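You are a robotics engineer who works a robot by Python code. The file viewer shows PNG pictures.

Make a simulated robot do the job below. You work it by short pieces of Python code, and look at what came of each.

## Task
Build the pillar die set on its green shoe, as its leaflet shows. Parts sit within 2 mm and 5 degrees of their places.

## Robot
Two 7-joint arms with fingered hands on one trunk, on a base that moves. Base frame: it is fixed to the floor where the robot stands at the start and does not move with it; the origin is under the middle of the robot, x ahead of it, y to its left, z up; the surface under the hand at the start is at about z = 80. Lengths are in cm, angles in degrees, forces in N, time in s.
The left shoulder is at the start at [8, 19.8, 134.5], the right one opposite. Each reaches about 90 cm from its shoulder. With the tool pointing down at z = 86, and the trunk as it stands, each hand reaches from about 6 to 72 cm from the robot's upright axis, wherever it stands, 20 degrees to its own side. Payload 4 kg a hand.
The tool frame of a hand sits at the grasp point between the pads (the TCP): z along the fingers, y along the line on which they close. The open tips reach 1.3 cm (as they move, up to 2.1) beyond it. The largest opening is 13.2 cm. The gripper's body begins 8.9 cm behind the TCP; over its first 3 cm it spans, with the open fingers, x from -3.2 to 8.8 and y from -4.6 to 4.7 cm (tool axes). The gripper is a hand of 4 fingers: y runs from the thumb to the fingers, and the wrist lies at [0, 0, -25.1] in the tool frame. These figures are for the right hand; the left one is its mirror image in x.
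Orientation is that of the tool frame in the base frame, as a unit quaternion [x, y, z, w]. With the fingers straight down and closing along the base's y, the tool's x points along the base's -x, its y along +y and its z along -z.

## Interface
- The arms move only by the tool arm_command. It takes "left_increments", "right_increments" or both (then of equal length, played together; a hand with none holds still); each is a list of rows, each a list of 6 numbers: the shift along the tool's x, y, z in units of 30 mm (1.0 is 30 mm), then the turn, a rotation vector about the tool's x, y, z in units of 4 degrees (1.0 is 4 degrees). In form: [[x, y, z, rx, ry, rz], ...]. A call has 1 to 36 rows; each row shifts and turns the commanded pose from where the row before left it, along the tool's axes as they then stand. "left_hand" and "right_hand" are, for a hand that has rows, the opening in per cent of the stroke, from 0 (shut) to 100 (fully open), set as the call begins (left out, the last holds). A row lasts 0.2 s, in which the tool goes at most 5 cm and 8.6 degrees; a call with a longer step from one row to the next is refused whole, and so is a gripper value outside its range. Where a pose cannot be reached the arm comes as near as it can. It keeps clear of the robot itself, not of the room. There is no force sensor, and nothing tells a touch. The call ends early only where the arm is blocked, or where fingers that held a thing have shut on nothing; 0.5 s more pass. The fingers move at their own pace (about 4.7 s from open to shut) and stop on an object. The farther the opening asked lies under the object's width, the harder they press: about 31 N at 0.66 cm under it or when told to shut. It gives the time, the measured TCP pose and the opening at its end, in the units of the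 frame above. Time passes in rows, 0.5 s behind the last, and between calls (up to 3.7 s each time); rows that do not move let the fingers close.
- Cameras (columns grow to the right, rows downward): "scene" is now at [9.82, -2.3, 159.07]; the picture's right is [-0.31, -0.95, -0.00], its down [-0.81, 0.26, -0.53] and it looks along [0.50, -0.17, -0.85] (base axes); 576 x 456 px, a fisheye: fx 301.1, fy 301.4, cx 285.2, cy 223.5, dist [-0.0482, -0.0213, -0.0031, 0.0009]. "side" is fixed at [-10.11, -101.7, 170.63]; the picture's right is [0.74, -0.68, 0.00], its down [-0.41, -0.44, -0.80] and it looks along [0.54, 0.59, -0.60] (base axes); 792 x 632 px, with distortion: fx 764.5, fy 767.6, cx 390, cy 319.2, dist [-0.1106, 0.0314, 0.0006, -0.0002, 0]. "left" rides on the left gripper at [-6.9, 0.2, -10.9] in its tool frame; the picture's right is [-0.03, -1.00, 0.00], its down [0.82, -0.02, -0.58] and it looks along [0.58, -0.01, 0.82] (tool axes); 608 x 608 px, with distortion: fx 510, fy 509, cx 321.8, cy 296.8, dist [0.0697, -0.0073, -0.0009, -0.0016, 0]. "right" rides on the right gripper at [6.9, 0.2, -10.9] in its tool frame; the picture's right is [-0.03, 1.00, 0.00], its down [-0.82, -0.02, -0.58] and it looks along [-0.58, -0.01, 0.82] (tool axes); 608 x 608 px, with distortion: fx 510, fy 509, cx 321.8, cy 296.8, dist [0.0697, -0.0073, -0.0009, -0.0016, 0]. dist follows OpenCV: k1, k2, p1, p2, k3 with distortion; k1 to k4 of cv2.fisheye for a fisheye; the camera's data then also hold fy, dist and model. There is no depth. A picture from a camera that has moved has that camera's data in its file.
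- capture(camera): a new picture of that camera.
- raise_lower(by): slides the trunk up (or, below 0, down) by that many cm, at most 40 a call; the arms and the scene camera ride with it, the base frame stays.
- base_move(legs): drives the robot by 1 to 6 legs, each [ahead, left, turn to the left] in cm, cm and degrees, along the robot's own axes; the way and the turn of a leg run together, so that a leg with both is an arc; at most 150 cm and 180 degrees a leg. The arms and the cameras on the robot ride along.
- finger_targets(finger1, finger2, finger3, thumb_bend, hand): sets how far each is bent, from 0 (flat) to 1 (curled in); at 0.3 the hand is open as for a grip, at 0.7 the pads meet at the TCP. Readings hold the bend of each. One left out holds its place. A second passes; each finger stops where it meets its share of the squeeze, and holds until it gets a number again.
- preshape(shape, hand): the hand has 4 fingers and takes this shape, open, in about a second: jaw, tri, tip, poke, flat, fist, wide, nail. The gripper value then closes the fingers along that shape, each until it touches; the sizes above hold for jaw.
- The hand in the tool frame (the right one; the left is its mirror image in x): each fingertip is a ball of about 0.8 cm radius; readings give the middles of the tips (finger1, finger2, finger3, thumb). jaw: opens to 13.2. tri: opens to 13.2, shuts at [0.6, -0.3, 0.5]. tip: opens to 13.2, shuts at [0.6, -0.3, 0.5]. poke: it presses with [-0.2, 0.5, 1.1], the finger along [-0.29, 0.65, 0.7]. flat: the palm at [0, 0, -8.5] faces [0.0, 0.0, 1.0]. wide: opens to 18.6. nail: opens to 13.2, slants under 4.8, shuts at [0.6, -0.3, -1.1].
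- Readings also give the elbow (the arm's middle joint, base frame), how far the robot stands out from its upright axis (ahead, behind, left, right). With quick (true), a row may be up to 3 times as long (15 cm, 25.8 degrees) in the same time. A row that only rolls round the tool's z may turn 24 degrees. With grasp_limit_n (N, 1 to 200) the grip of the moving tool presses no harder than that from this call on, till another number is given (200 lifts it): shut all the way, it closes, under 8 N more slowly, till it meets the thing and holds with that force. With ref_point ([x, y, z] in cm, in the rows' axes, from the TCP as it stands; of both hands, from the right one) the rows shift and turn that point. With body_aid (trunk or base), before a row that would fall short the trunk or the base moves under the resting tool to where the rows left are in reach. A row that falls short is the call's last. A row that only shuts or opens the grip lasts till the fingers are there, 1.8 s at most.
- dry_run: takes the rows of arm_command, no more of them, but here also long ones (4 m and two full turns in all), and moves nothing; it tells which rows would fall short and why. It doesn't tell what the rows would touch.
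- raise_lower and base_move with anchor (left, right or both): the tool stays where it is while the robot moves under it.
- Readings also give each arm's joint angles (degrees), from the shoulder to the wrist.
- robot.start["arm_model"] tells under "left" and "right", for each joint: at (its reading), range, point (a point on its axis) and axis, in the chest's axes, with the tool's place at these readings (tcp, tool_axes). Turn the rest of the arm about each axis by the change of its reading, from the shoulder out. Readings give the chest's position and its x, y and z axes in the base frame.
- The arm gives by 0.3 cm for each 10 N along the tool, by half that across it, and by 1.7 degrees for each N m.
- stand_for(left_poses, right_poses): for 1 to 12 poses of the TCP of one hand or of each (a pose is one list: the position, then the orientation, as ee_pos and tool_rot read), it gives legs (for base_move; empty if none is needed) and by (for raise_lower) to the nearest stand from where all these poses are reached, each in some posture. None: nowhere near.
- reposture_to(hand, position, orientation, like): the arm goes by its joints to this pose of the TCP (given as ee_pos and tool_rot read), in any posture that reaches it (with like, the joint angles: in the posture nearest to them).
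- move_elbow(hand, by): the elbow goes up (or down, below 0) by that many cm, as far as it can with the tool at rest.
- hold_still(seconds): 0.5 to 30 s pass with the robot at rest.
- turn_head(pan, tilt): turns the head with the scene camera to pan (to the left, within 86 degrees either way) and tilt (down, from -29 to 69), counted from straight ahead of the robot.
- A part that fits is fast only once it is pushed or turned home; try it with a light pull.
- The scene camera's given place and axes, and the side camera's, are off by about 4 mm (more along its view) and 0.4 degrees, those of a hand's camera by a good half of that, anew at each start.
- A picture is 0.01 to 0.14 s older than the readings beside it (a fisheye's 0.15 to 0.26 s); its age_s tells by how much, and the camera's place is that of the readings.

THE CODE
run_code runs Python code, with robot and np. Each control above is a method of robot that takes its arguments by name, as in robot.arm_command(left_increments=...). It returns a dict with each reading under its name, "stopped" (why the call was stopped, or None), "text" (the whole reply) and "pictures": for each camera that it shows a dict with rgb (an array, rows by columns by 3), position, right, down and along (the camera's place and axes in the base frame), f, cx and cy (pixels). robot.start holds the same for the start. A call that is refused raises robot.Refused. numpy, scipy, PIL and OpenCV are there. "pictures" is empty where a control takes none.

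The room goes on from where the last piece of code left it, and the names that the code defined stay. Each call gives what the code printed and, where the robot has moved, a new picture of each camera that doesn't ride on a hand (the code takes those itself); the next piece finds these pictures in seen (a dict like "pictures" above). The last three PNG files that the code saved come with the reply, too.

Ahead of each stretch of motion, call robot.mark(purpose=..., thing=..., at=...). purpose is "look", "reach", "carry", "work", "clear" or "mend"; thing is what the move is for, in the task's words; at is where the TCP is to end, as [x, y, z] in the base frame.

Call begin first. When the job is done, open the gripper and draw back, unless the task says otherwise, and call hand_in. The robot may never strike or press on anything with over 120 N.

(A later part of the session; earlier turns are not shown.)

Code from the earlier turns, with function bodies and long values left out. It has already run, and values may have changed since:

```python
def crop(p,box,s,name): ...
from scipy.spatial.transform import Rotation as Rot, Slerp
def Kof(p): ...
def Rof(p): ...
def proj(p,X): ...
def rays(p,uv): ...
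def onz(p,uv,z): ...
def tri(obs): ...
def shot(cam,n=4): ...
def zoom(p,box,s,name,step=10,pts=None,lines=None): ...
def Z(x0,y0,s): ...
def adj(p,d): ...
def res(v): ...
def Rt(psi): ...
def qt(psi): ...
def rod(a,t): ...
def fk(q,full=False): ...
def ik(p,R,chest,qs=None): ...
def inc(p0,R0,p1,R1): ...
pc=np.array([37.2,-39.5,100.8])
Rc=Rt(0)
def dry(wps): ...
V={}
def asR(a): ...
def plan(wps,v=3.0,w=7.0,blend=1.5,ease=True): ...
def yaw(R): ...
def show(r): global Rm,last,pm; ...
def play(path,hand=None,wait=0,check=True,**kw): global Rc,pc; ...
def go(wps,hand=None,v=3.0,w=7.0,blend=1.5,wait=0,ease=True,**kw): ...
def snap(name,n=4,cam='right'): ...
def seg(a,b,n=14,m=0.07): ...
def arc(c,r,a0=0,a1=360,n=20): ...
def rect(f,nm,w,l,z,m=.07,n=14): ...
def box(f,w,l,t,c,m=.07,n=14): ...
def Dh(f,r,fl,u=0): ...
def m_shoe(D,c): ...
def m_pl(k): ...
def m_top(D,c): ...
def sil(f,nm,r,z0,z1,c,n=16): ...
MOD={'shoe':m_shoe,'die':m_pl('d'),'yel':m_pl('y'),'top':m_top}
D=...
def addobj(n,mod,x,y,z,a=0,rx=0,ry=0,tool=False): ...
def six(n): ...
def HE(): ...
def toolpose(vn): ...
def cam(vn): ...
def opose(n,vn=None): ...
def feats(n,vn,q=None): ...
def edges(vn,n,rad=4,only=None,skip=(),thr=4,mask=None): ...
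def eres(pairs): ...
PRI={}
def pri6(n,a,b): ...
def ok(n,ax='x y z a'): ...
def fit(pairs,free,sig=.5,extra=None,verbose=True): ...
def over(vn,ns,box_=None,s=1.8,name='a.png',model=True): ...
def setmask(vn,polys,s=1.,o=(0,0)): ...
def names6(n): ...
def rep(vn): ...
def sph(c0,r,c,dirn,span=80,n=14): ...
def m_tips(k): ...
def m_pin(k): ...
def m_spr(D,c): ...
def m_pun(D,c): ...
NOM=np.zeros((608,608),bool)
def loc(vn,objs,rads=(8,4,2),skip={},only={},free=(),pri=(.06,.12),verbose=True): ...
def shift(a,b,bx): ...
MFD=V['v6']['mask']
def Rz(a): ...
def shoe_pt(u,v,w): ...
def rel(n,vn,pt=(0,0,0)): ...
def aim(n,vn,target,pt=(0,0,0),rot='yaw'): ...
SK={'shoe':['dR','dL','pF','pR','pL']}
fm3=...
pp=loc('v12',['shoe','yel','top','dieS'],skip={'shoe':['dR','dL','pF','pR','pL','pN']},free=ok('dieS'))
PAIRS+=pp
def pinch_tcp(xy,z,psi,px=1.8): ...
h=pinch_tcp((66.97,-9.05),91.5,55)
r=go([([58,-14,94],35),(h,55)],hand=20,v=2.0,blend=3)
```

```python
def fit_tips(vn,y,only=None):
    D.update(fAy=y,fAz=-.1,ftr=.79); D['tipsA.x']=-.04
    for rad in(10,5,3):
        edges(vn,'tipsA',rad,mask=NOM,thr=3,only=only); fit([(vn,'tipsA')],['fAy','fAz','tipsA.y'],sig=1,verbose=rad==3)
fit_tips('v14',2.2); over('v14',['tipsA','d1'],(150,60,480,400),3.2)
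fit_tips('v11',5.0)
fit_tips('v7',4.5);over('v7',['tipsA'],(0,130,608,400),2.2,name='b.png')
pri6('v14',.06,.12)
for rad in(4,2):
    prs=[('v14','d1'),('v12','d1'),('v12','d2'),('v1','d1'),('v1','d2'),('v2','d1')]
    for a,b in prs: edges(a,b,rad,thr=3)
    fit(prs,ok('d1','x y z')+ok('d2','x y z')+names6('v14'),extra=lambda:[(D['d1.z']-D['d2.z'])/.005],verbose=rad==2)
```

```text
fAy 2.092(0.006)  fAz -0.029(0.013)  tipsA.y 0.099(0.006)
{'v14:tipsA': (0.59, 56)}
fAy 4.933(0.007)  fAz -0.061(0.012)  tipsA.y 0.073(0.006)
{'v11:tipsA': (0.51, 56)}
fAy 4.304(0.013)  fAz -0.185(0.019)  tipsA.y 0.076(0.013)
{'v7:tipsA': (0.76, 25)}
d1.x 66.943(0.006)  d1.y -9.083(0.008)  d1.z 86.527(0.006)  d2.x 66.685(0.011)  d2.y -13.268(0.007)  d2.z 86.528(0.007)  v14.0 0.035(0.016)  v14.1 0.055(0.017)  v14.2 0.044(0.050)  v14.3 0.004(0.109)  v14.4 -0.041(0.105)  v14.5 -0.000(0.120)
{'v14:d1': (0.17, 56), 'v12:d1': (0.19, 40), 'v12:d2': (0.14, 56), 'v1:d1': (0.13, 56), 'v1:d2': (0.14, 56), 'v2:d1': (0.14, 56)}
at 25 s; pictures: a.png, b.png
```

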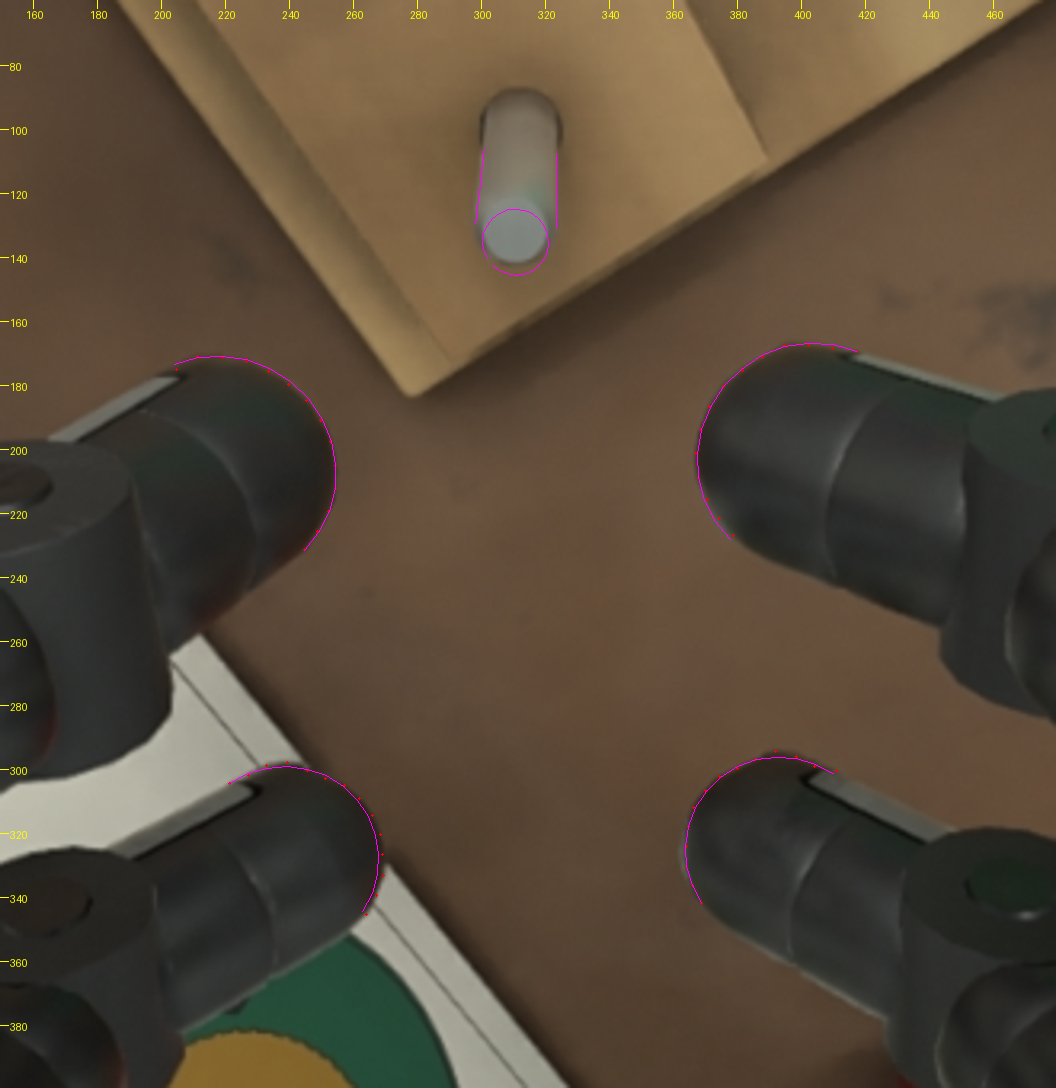

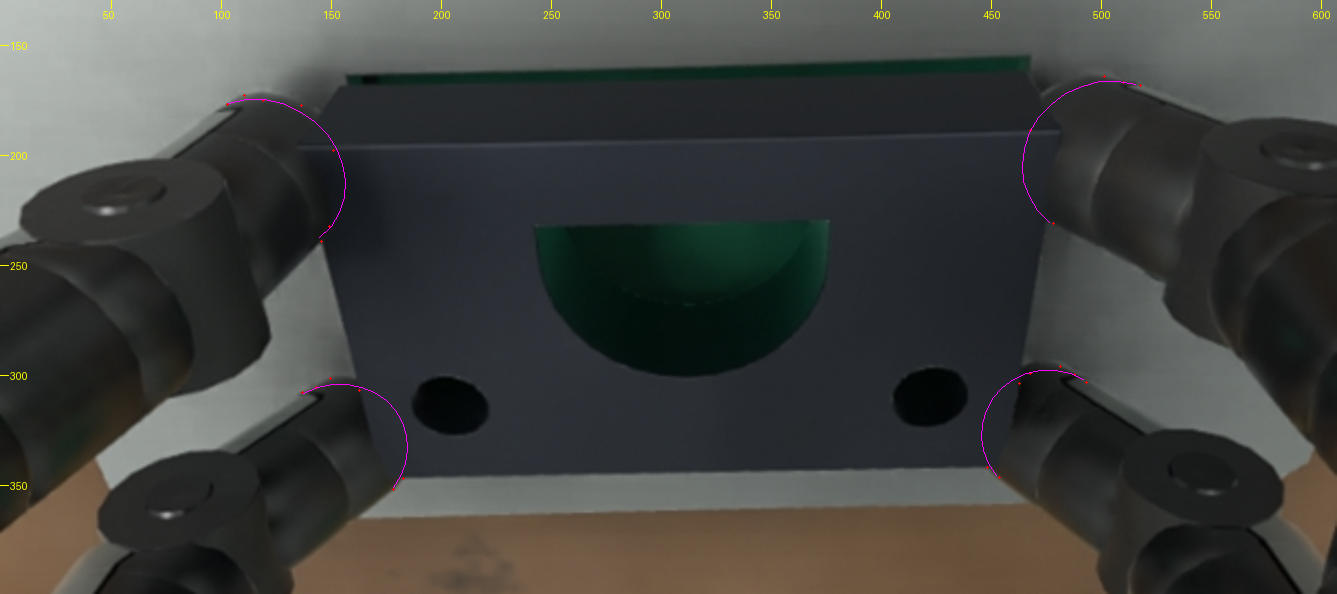

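```python
PIN=np.array([-1.83,.085,0])
def grab_tcp(xy,z,psi,vn=None,pin=PIN):
    p=np.array([xy[0],xy[1],z])-Rz(psi)@pin
    return p-(six(vn)[:3] if vn else 0)
def inhand(n,vn):
    t,R=opose(n,vn); tt,RR=toolpose(vn); RR=RR@Rt(0).T; return RR.T@(t-tt),RR.T@R
g=grab_tcp(opose('d1')[0],86.15,55,'v14')
r=go([(g,55)],v=1.8,hand=15)
snap('v15'); loc('v15',['d1']); print(inhand('d1','v15')[0])
```

```text
Traceback (most recent call last):
  File "code32", line 9, in <module>
    r=go([(g,55)],v=1.8,hand=15)
  File "code11", line 41, in go
    def go(wps,hand=None,v=3.0,w=7.0,blend=1.5,wait=0,ease=True,**kw): return play(plan(wps,v,w,blend,ease),hand,wait,**kw)
                                                                              ~~~~^^^^^^^^^^^^^^^^^^^^^^^^^^^^^^^^^^^^^^^^^
  File "code11", line 36, in play
    if not t.startswith('every row'): raise Exception(t)
                                      ^^^^^^^^^^^^^^^^^^
Exception: right hand would fall short: row 4 (row 4: the arm is stretched; short by 0.7 cm and 0.0 degrees; the last pose is in reach with the trunk moved by -5.0 cm; with body_aid the robot looks for a place from which the rows are in reach)
right fingertips at the last pose, as now bent (base frame): [[65.3, -8.0, 85.6], [67.4, -5.0, 85.6], [70.8, -7.4, 85.6], [68.8, -10.4, 85.6]]
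at 25 s; pictures: scene, side
```

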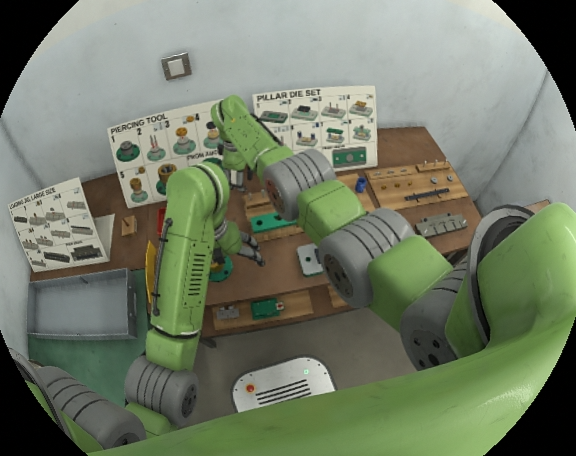

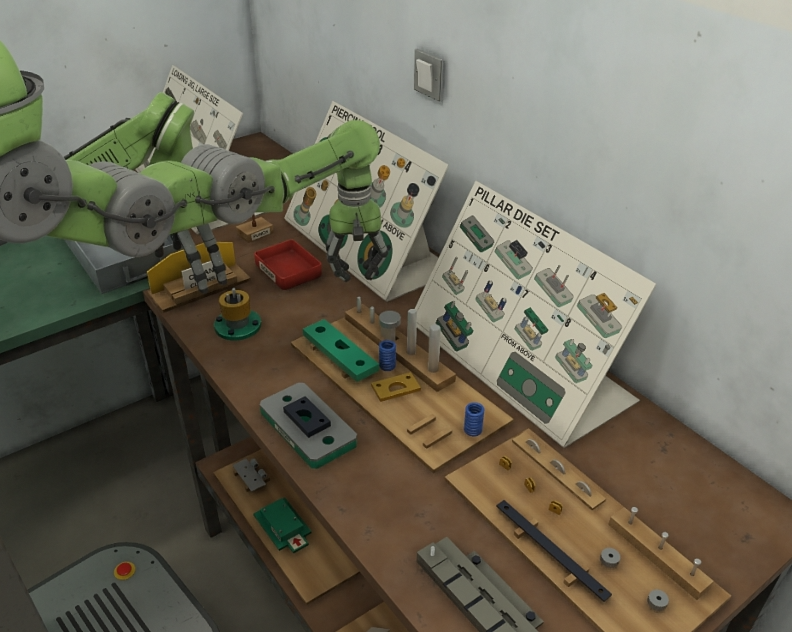

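```python
def cmd_probe():
    # commanded pose from dry runs (nothing moves)
    tips=np.array(last['right_fingertips']).mean(0); A=[];B=[]; rs=np.random.RandomState(0)
    for i in range(30):
        d=rs.uniform(-12,12,3); r=robot.dry_run(right_increments=[[float(x) for x in d]+[0,0,0]])
        k=[k for k in r if k.startswith('right fingertips')][0]; A.append(d*3+tips);B.append(np.mean(r[k],0))
    A=np.array(A);B=np.array(B); R=Rot.align_vectors(B-B.mean(0),A-A.mean(0))[0].as_matrix(); return B.mean(0)-R@A.mean(0),R
a,b=cmd_probe(); print(a-pc,np.degrees(Rot.from_matrix(b@Rc.T).as_rotvec())); off0=a-pc
r=robot.raise_lower(by=-3.5); pc=pc+[0,0,-3.5]; show(r)
a,b=cmd_probe(); print(a-pc,np.degrees(Rot.from_matrix(b@Rc.T).as_rotvec()))
snap('v15'); loc('v15',['d1'],pri=(.2,.12)); print(inhand('d1','v15')[0])
```

```text
[ 0.021  0.016 -0.037] [-0.001 -0.053 -0.065]
t 25.9 stopped None cmd [68.002 -7.576 88.   ] 55.0 meas [68.06 -7.61 87.95] d [ 0.058 -0.034 -0.05 ] drot [ 0.053 -0.102 -0.076] gap 2.6 bend [0.62, 0.62, 0.62, 0.62]
   tips [[1.81, 2.08, 0.46], [-1.75, 2.07, 0.49], [-1.83, -2.1, 0.41], [1.8, -2.16, 0.5]] q [-11.5, 55.0, 11.1, 21.6, 146.5, 105.8, 13.0] chest [0.28, 0.05, 131.31]
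[-0.011  0.025 -0.053] [ 0.004 -0.052 -0.06 ]
v15 cam in cmd tool [  6.925   0.171 -10.84 ] in meas tool [  6.911   0.219 -10.902] rot [ 0.181 -0.096  0.044]
v15.0 0.057(0.019)  v15.1 0.008(0.022)  v15.2 0.052(0.066)  v15.3 -0.030(0.108)  v15.4 -0.068(0.104)  v15.5 0.000(0.120)
{'v15:d1': (0.15, 55)}
v15 reported-cmd [ 0.052 -0.045 -0.048] [-0.025 -0.203 -0.044] fit [ 0.057  0.008  0.052 -0.03  -0.068  0.   ]
[-1.883  0.047 -1.525]
at 26 s; pictures: scene, side, v15.png
```

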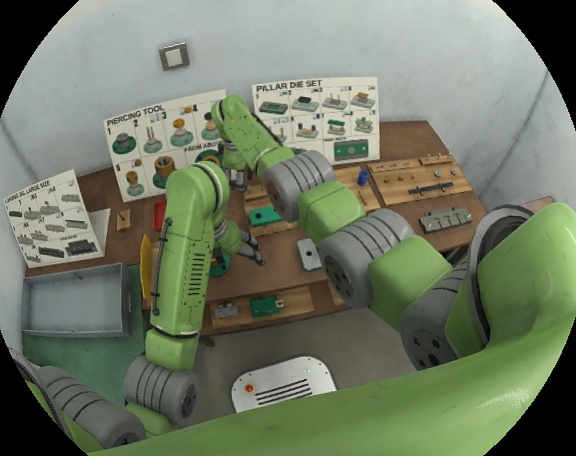

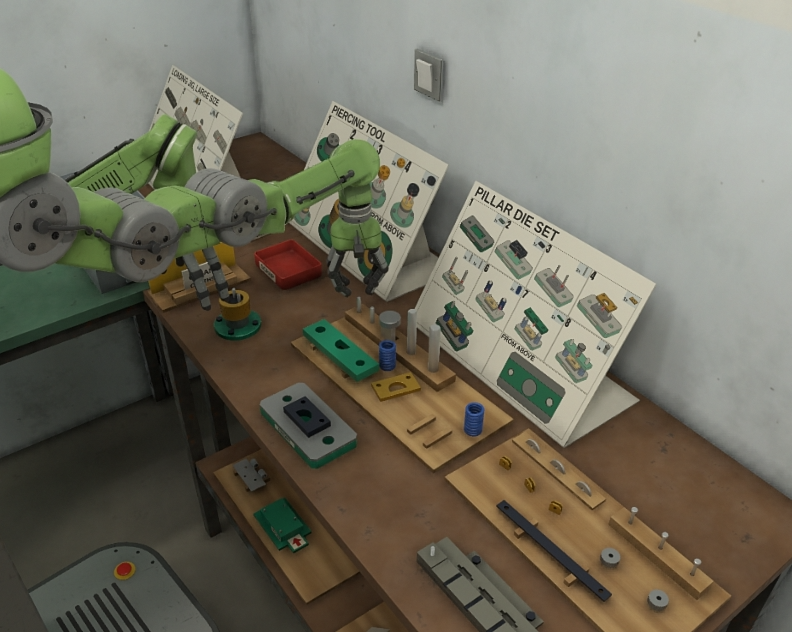

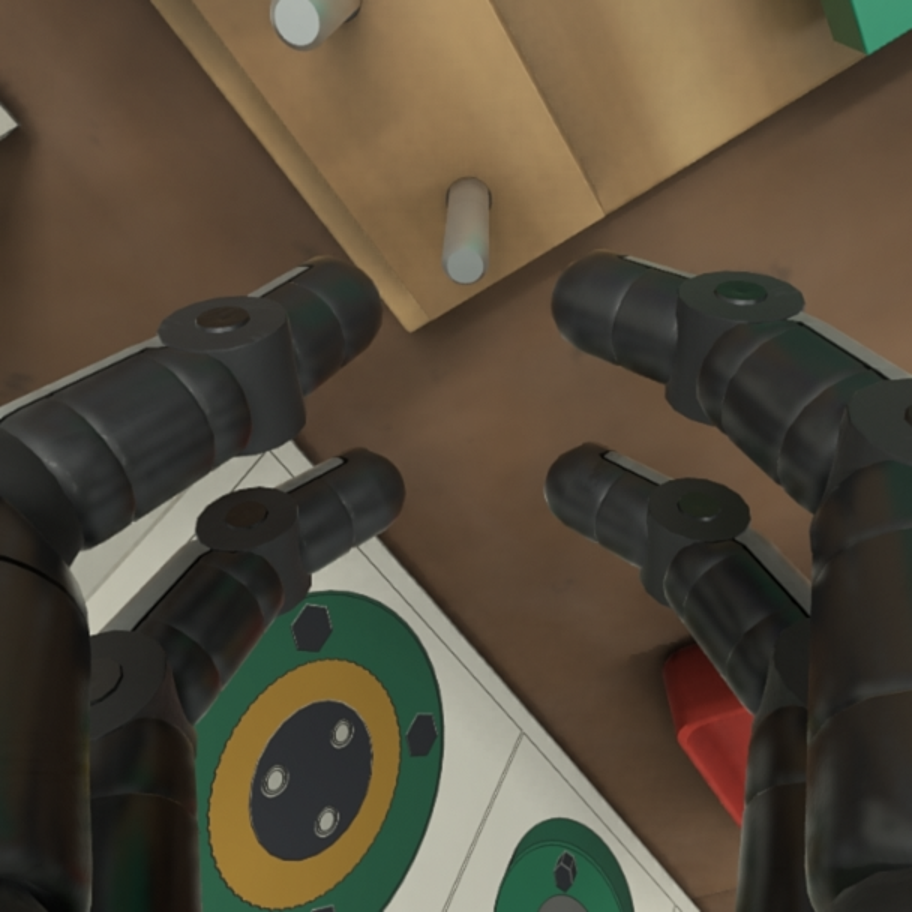

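```python
g=grab_tcp(opose('d1')[0],86.15,55,'v15')
r=go([(g,55)],v=1.,hand=14)
snap('v16'); loc('v16',['d1','d2'],pri=(.1,.12)); print(inhand('d1','v16')[0])
```

```text
t 27.2 stopped None cmd [68.005 -7.641 86.098] 55.0 meas [68.05 -7.76 86.09] d [ 0.045 -0.119 -0.008] drot [ 0.053 -0.102 -0.076] gap 1.85 bend [0.64, 0.65, 0.65, 0.64]
   tips [[1.78, 1.62, 0.49], [-1.77, 1.69, 0.48], [-1.81, -1.72, 0.45], [1.92, -1.79, 0.49]] q [-11.4, 59.1, 4.3, 20.2, 149.0, 100.3, 15.5] chest [0.31, 0.05, 131.31]
v16 cam in cmd tool [  6.994   0.175 -10.822] in meas tool [  6.904   0.261 -10.843] rot [ 0.174 -0.089  0.012]
v16.0 -0.030(0.005)  v16.1 0.024(0.002)  v16.2 0.256(0.013)  v16.3 -0.316(0.078)  v16.4 -0.225(0.108)  v16.5 0.059(0.060)
{'v16:d1': (0.46, 54), 'v16:d2': (0.17, 43)}
v16 reported-cmd [ 0.005 -0.098 -0.066] [-0.027 -0.194 -0.012] fit [-0.03   0.024  0.256 -0.316 -0.225  0.059]
[-1.793  0.005  0.169]
at 27 s; pictures: scene, side, v16.png
```

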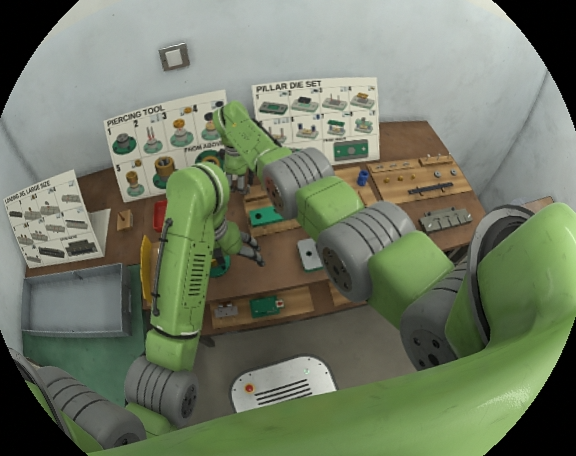

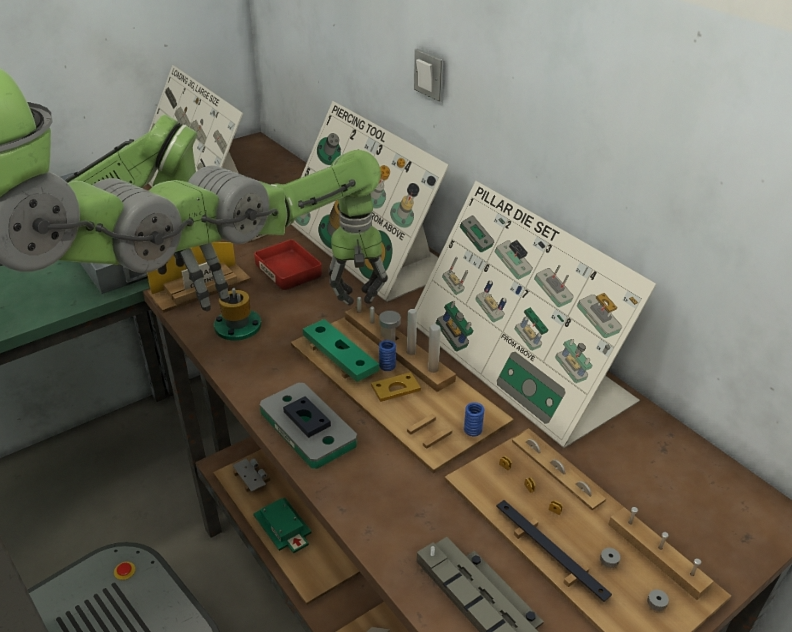

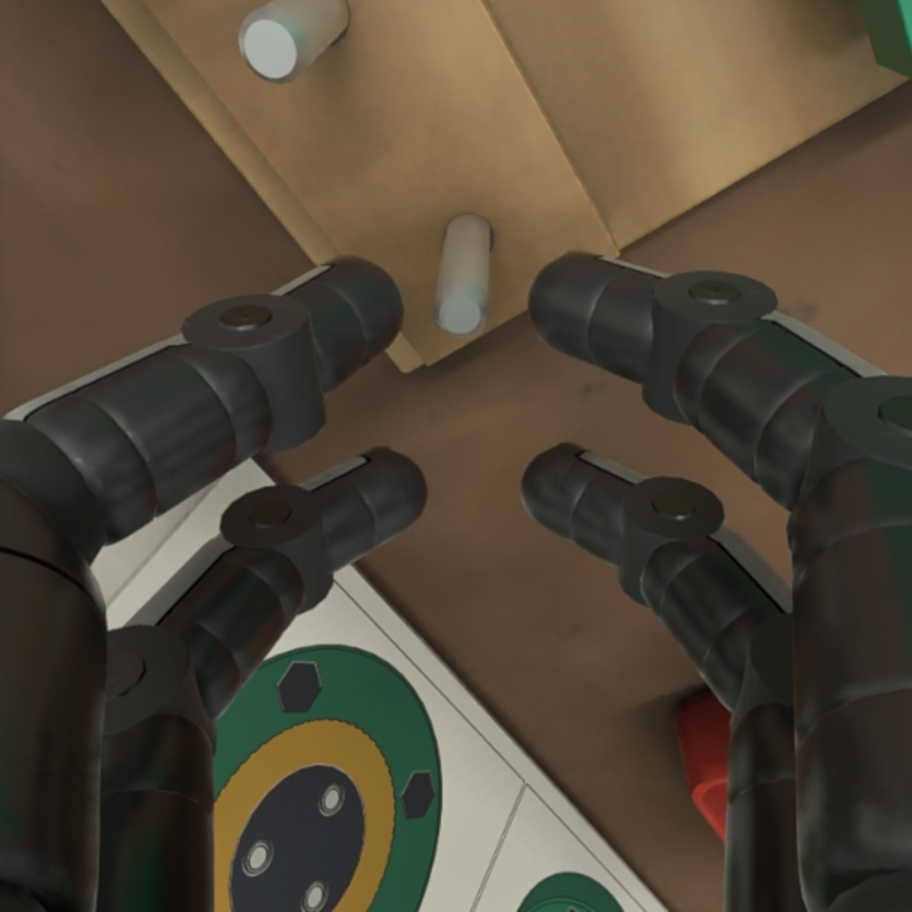

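```python
over('v15',['d1','d2'],(170,0,420,250),4,name='a.png');over('v16',['d1','d2'],(150,0,420,270),4,name='b.png')
V['s16']=shot('side',6);V['s16']['with']='v16'; D.update(fAy=1.7,fAz=.35); over('s16',['tipsA','d1','d2'],(320,250,410,335),11,name='c.png')
```

```text
at 28 s; pictures: a.png, b.png, c.png
```

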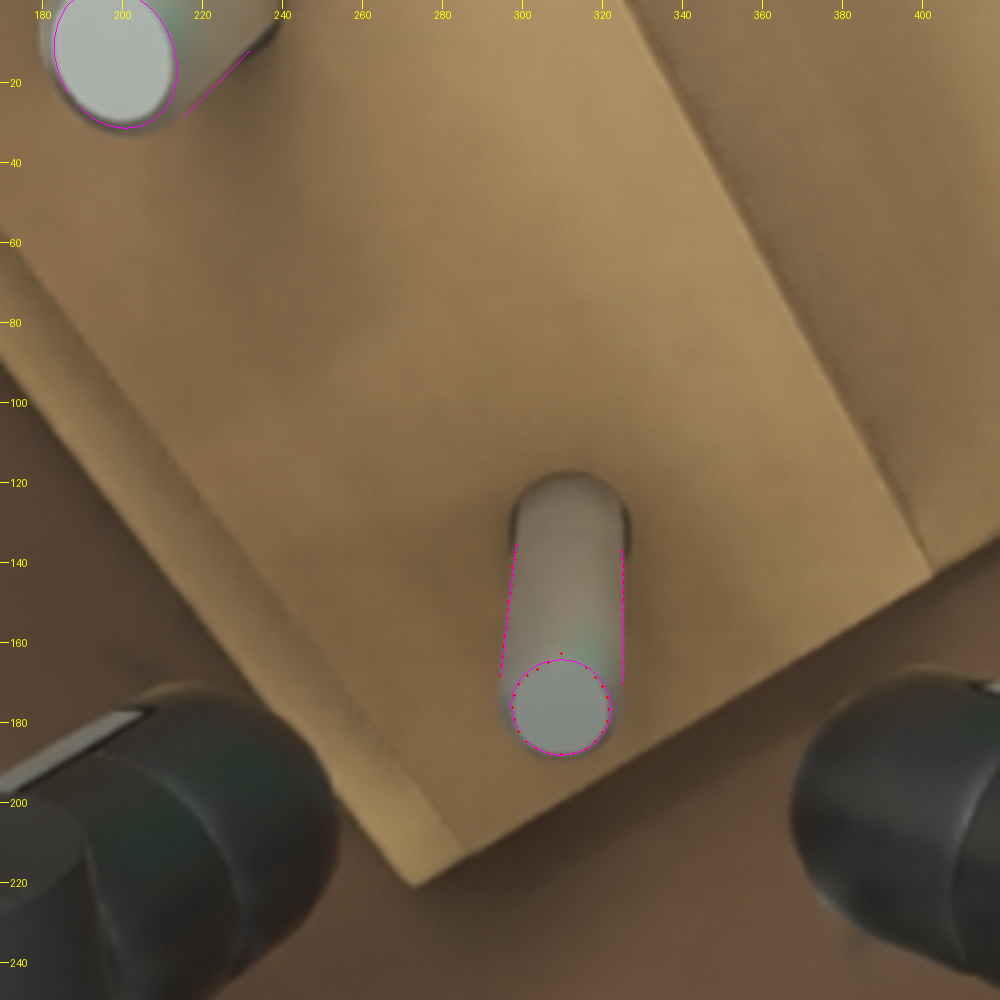

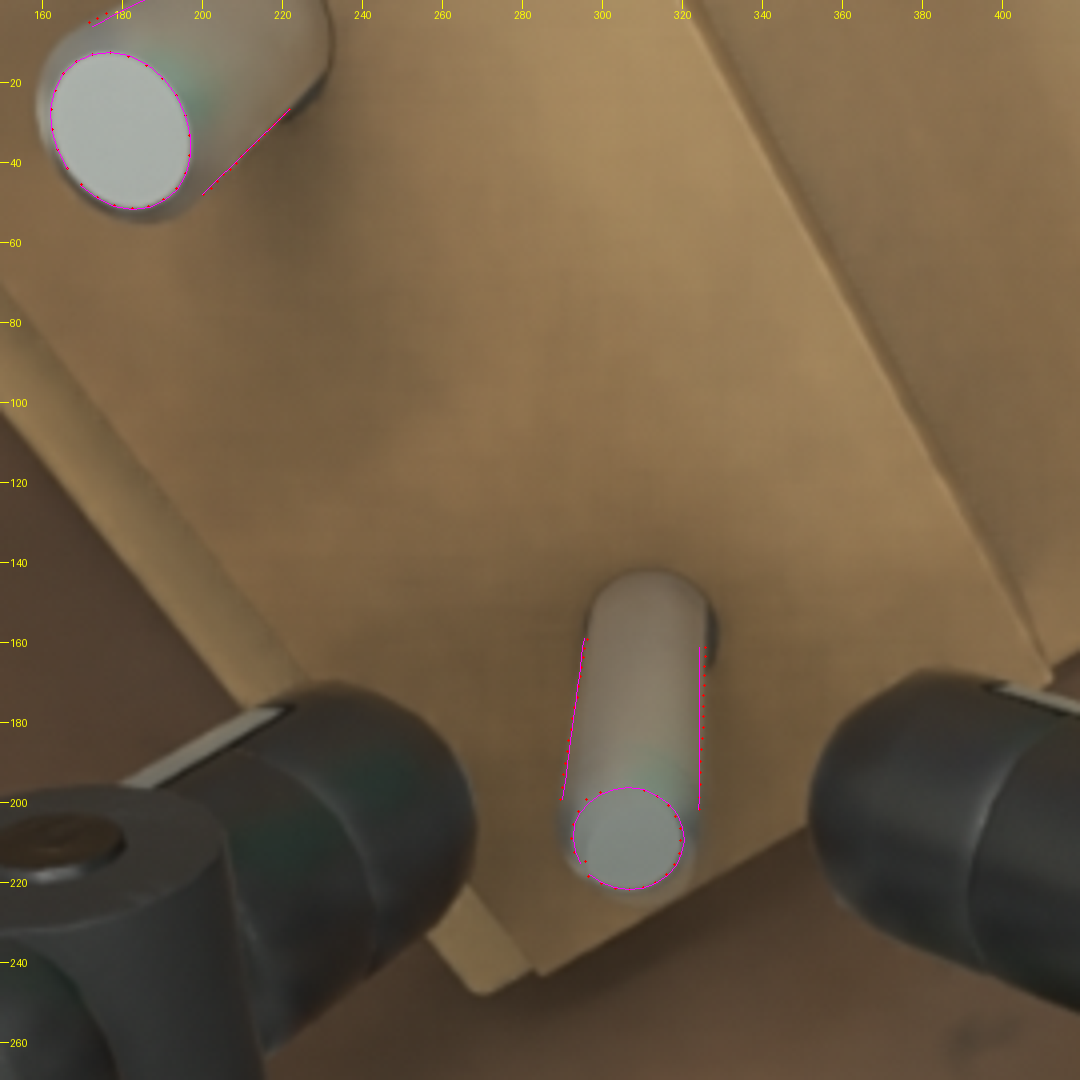

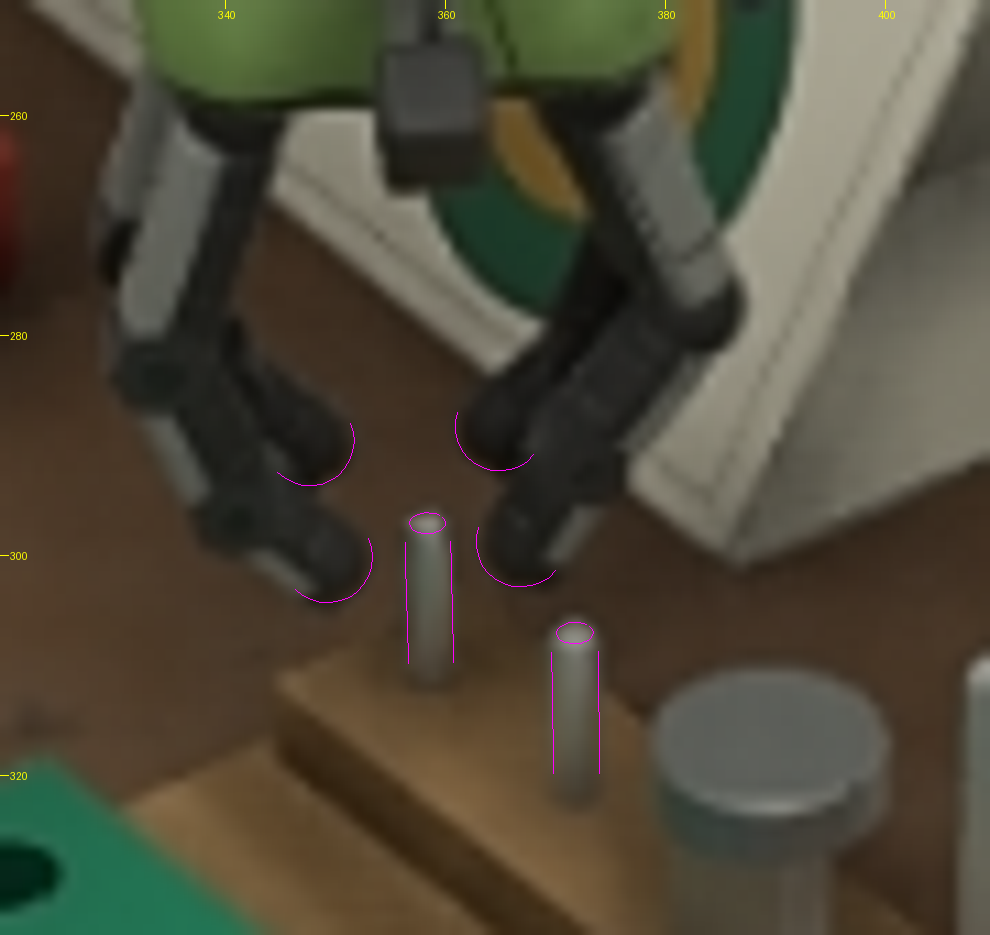

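```python
r=play([],hand=0,wait=1,grasp_limit_n=14)
snap('v17');
zoom(V['v17'],(200,100,420,380),4,'v17.png',20)
```

```text
t 29.0 stopped None cmd [68.005 -7.641 86.098] 55.0 meas [68.05 -7.75 86.09] d [ 0.045 -0.109 -0.008] drot [ 0.053 -0.102 -0.076] gap 0.21 bend [0.7, 0.71, 0.72, 0.69]
   tips [[1.84, 0.9, 0.49], [-1.79, 0.5, 0.41], [-1.8, -0.45, 0.38], [1.76, -0.91, 0.48]] q [-11.4, 59.0, 4.4, 20.2, 149.0, 100.3, 15.5] chest [0.31, 0.05, 131.31]
v17 cam in cmd tool [  6.994   0.175 -10.812] in meas tool [  6.912   0.255 -10.833] rot [ 0.182 -0.116  0.023]
at 29 s; pictures: scene, side, v17.png
```

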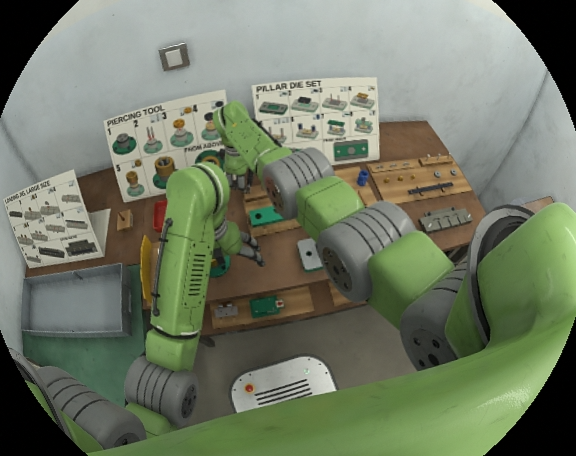

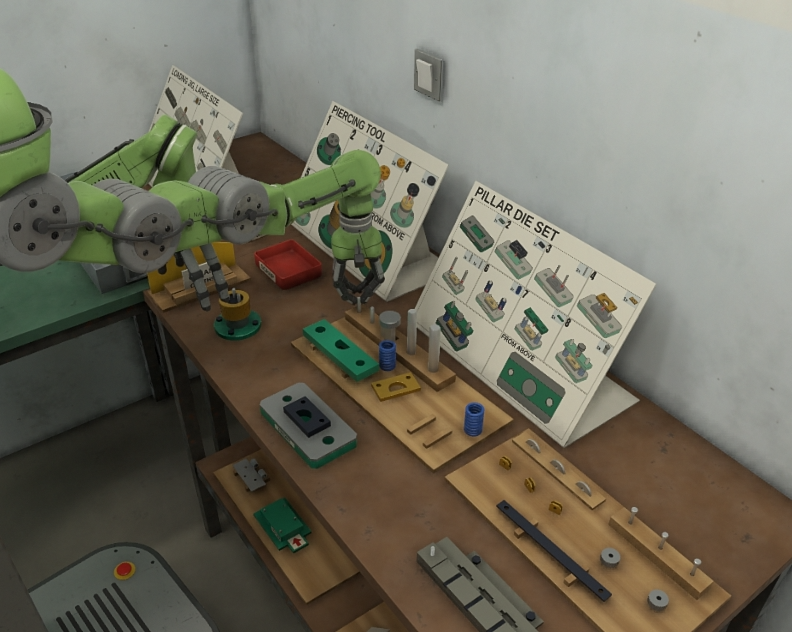

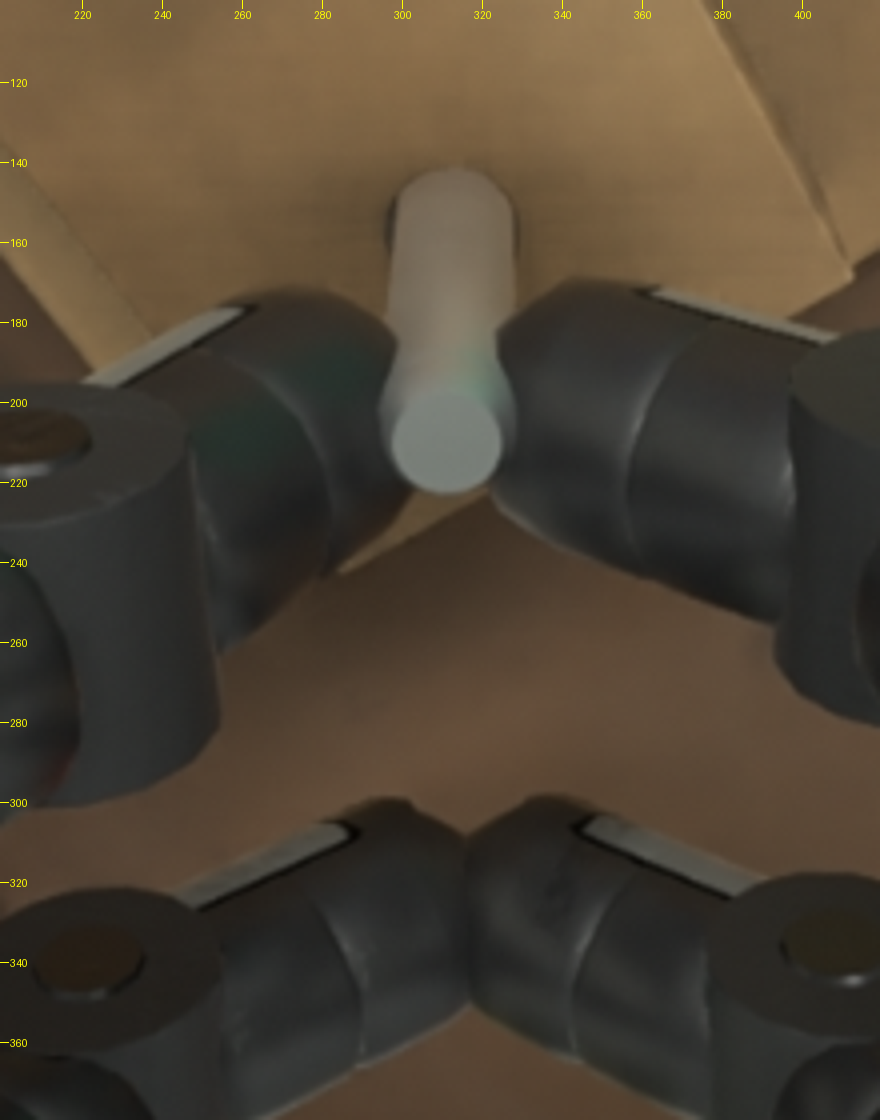

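```python
holeR=shoe_pt(1.1,-2.8,1.13); holeL=shoe_pt(1.1,2.8,1.13)
tgt=grab_tcp(holeR,90.3,-4.45)
robot.mark(purpose='carry',thing='first dowel',at=[float(tgt[0]),float(tgt[1]),85.4])
p0=pc.copy()
path=[(p0+[0,0,z],Rc) for z in(.4,1.1,1.9,2.9)]
_pc=pc; pc=path[-1][0]; path+=plan([(p0+[-.5,0,6],55),([55,-19,93],25),(tgt,-4.45)],v=3,blend=2); pc=_pc
r=play(path)
snap('v18'); V['s18']=shot('side',8); V['s18']['with']='v18'
zoom(V['s18'],(280,350,370,450),10,'a.png')
```

```text
t 33.4 stopped None cmd [ 44.331 -28.392  90.3  ] -4.45 meas [ 44.27 -28.34  90.35] d [-0.061  0.052  0.05 ] drot [ 0.009  0.229 -0.25 ] gap 0.21 bend [0.7, 0.71, 0.72, 0.69]
   tips [[1.84, 0.9, 0.49], [-1.79, 0.5, 0.41], [-1.8, -0.45, 0.38], [1.76, -0.91, 0.48]] q [13.2, -23.7, 69.5, 67.4, 118.5, 149.6, 19.9] chest [0.23, -0.06, 131.26]
v18 cam in cmd tool [  6.801   0.245 -10.78 ] in meas tool [  6.779   0.167 -10.703] rot [0.035 0.155 0.22 ]
at 33 s; pictures: scene, side, v18.png, a.png
```

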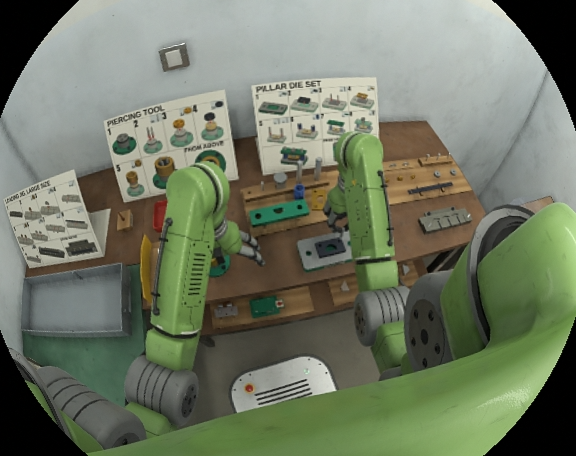

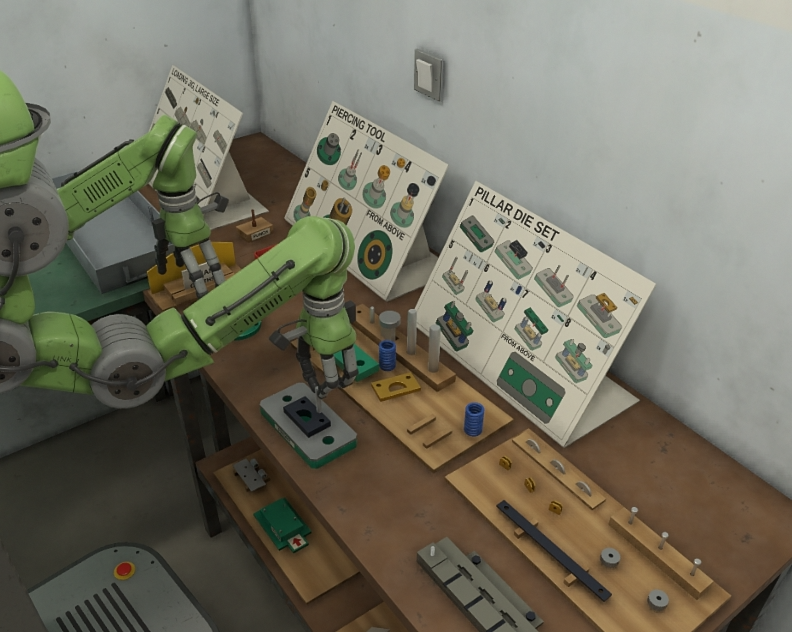

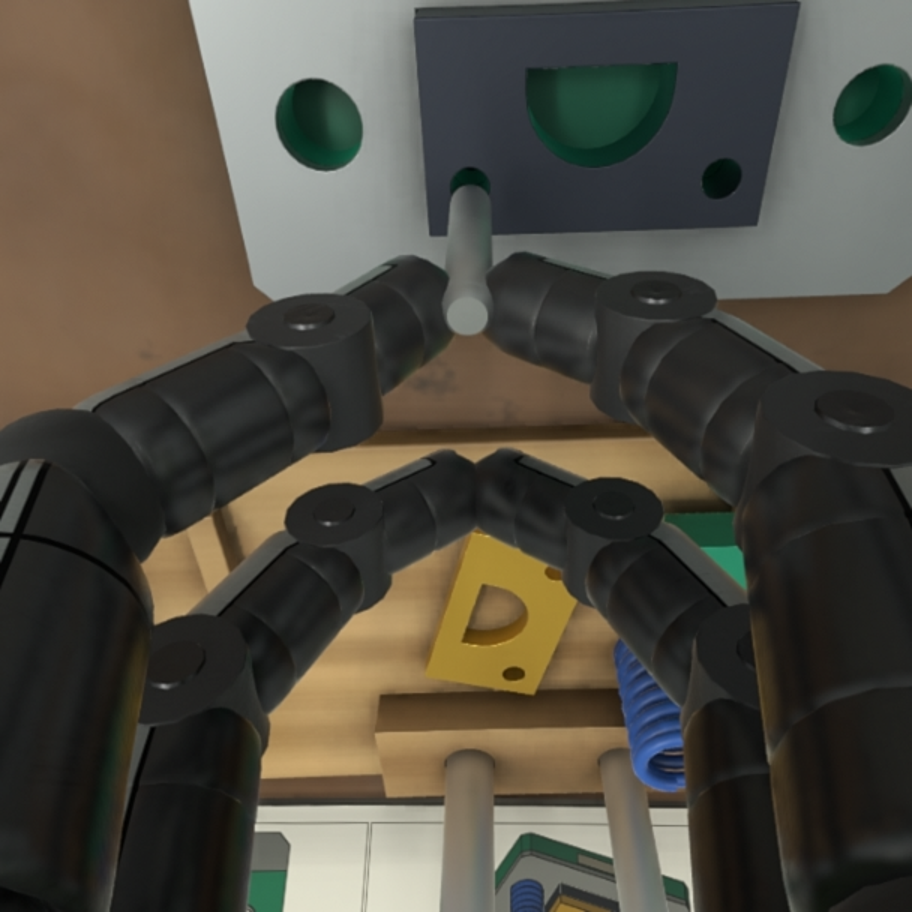

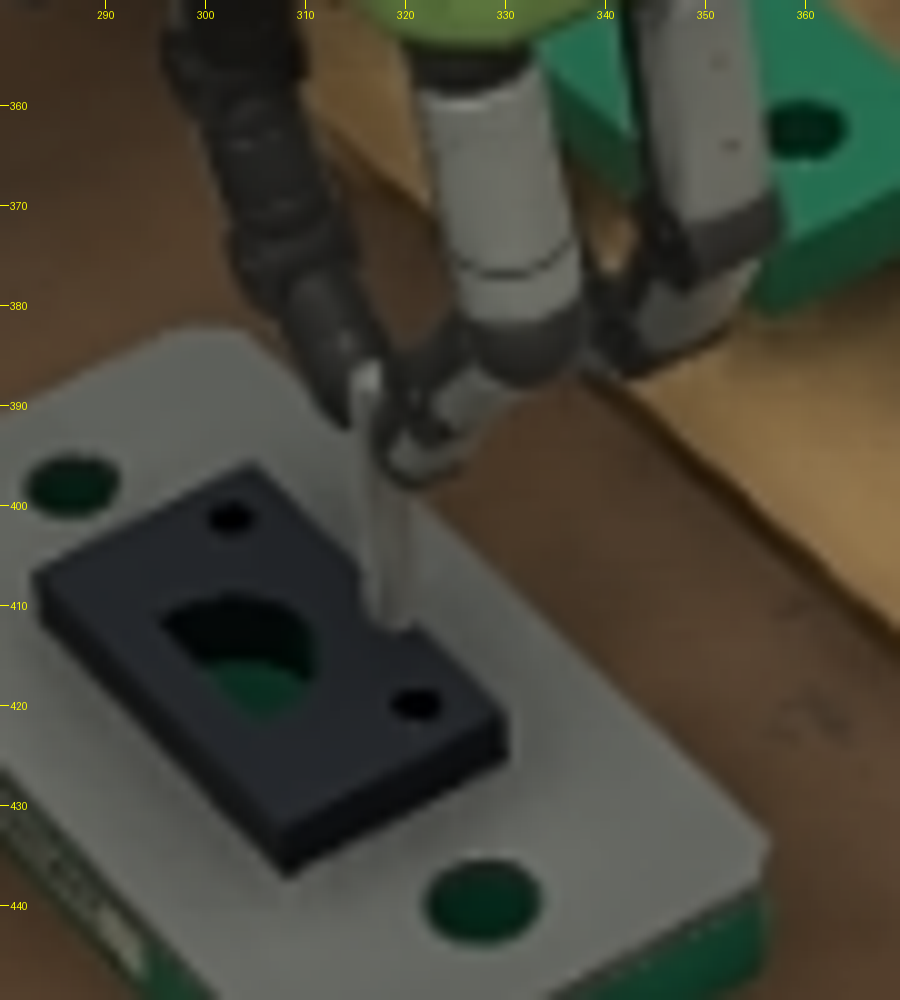

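```python
def m_hpin(k):
    def m(D,c):
        f={}; L=D[k+'L']; a,b=sil(f,'s',D[k+'r'],-D[k+'g'],-L+D[k+'c']+.05,c,20); f['top']=arc([0,0,0],D[k+'rt'],n=24)
        f['bot']=arc([0,0,-L+D[k+'c']],D[k+'r'],a-b+8,a+b-8,16); f['end']=arc([0,0,-L],D[k+'rt'],a-50,a+50,8); return f
    return m
for k in('pb','ps','dow'): MOD['h'+k]=m_hpin(k)
D.update(dowL=5.0,dowc=.2,dowg=2.0)
addobj('dH','hdow',-1.83,.085,.38,tool=True)
fm4=[[(0,420),(250,300),(410,250),(445,270),(450,330),(385,400),(445,445),(510,445),(590,400),(490,330),(492,265),(525,247),(715,280),(912,385),(912,912),(670,912),(680,720),(570,600),(480,530),(390,600),(275,715),(260,912),(0,912)]]
setmask('v18',fm4+[[(447,183),(492,183),(492,335),(443,335)]],1.5); MF4=V['v18']['mask']
SK2={'shoe':['dR','dL','pF','pR','pL','pN'],'dieS':['bN','bR','bL','bF']}
pp=loc('v18',['shoe','dieS','yel'],skip=SK2); PAIRS+=pp
def fitpin(n,vn,sn=None,extra_free=(),skip=('end',),sskip=('bot','top'),rads=(6,3,2)):
    prs=[(vn,n)]+([(sn,n)] if sn else [])
    for rad in rads:
        edges(vn,n,rad,mask=NOM,thr=2.5,skip=skip)
        if sn: edges(sn,n,1.5,thr=2,skip=sskip)
        fit(prs,ok(n,'x y z rx ry')+list(extra_free),sig=max(.5,rad/4),verbose=rad==rads[-1])
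PRI['dowL']=(5,.2)
fitpin('dH','v18','s18',['dowL'])
print(rel('dH','v18',(0,0,-D['dowL'])))
over('v18',['dH','dieS'],(260,90,370,240),7);over('s18',['dH','dieS'],(295,378,340,428),20,name='b.png')
```

```text
v18.0 -0.188(0.004)  v18.1 0.059(0.009)  v18.2 0.039(0.006)  v18.3 -0.028(0.058)  v18.4 0.374(0.026)  v18.5 -0.226(0.015)
{'v18:shoe': (0.1, 56), 'v18:dieS': (0.19, 101), 'v18:yel': (0.17, 81)}
v18 reported-cmd [ 0.069  0.007 -0.139] [-0.022  0.158 -0.22 ] fit [-0.188  0.059  0.039 -0.028  0.374 -0.226]
dH.x -1.829(0.027)  dH.y 0.109(0.004)  dH.z 0.309(0.056)  dH.rx -0.108(0.069)  dH.ry 1.617(0.406)  dowL 4.898(0.070)
{'v18:dH': (0.12, 80), 's18:dH': (0.29, 46)}
(array([ 0.742, -2.738,  3.232]), array([-0.162,  1.988, -0.226]))
at 33 s; pictures: a.png, b.png
```

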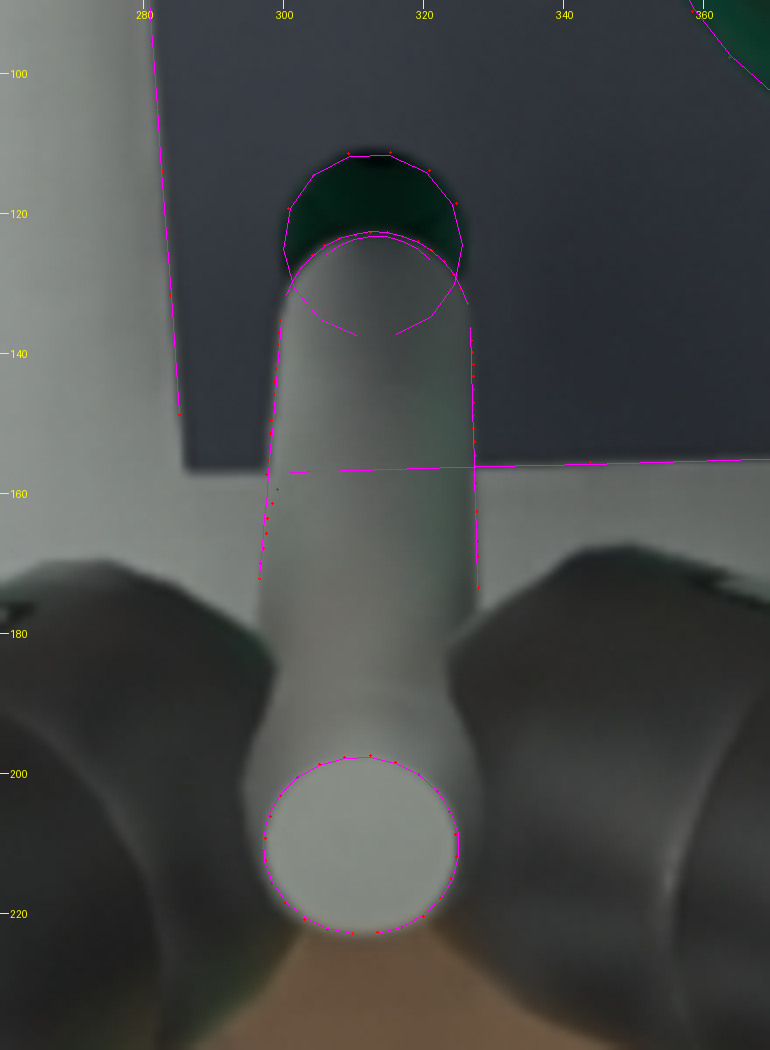

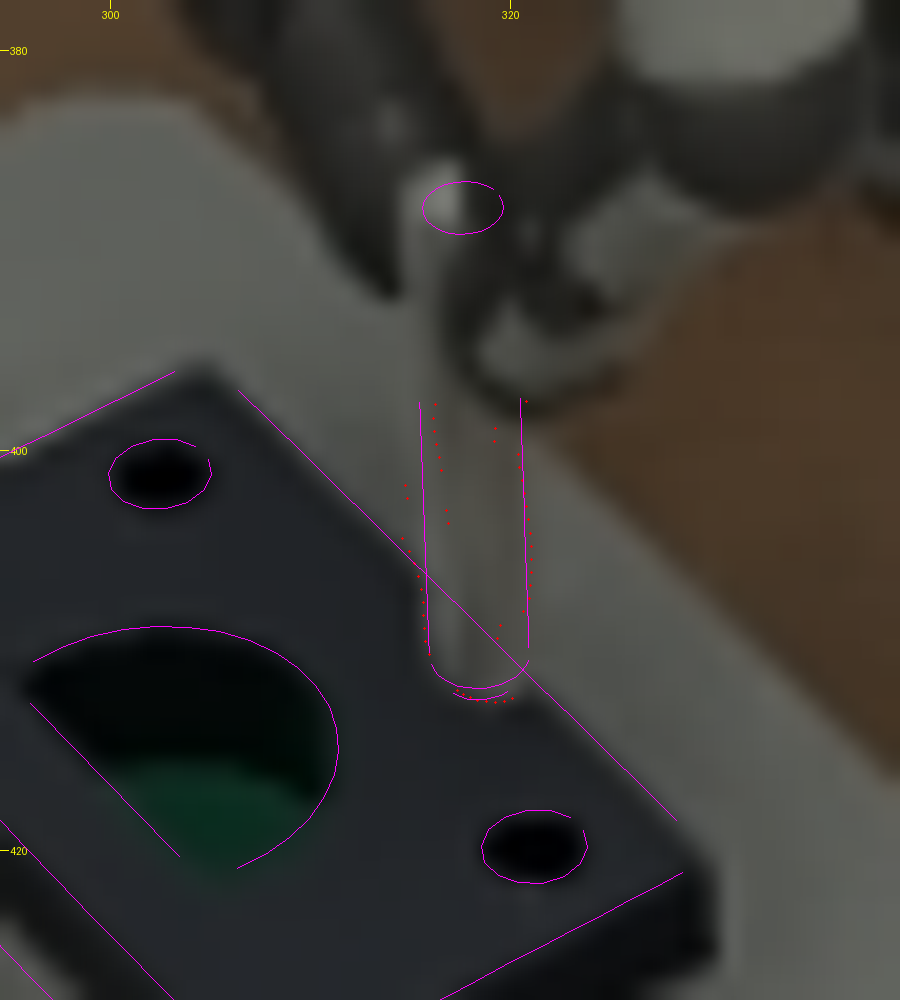

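```python
_cam=cam
def cam(vn):
    p=V[vn]
    if p['rgb'].shape[1]==792:
        q=adj(p,six('side')); q['cx']=p['cx']+D.get(vn+'.u',0); q['cy']=p['cy']+D.get(vn+'.v',0); return q
    return _cam(vn)
def side(sn,vn,objs=('shoe','dieS'),skip=SK2,new=True):
    if new: V[sn]=shot('side',8); V[sn]['with']=vn
    D[sn+'.u']=D[sn+'.v']=0.
    for o in objs: edges(sn,o,1.5,skip=list(skip.get(o,()))+['bN','bR'])
    fit([(sn,o) for o in objs],[sn+'.u',sn+'.v'],sig=.25)
side('s18','v18',new=False)
PRI.update({'dH.z':(.39,.03),'dowL':(5.12,.08),'dowrt':(.316,.02),'dowr':(.4,.01)})
fitpin('dH','v18','s18',['dowL','dowrt','dowr'])
print(rel('dH','v18',(0,0,-D['dowL'])))
p1,R1=aim('dH','v18',(1.1,-2.8,1.13+.25),(0,0,-D['dowL']),rot='tilt'); print(p1,np.degrees(Rot.from_matrix(R1@Rc.T).as_rotvec()))
```

```text
s18.u 0.035(0.036)  s18.v 0.115(0.027)
{'s18:shoe': (0.13, 120), 's18:dieS': (0.19, 113)}
dH.x -1.872(0.014)  dH.y 0.112(0.003)  dH.z 0.399(0.027)  dH.rx -0.154(0.062)  dH.ry 0.864(0.228)  dowL 5.024(0.045)  dowrt 0.312(0.003)  dowr 0.403(0.002)
{'v18:dH': (0.1, 80), 's18:dH': (0.27, 46)}
(array([ 0.761, -2.74 ,  3.194]), array([-0.209,  1.235, -0.225]))
[ 44.565 -28.487  88.531] [ 0.11  -1.248  0.   ]
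at 33 s; pictures: none, as the robot has not moved
```

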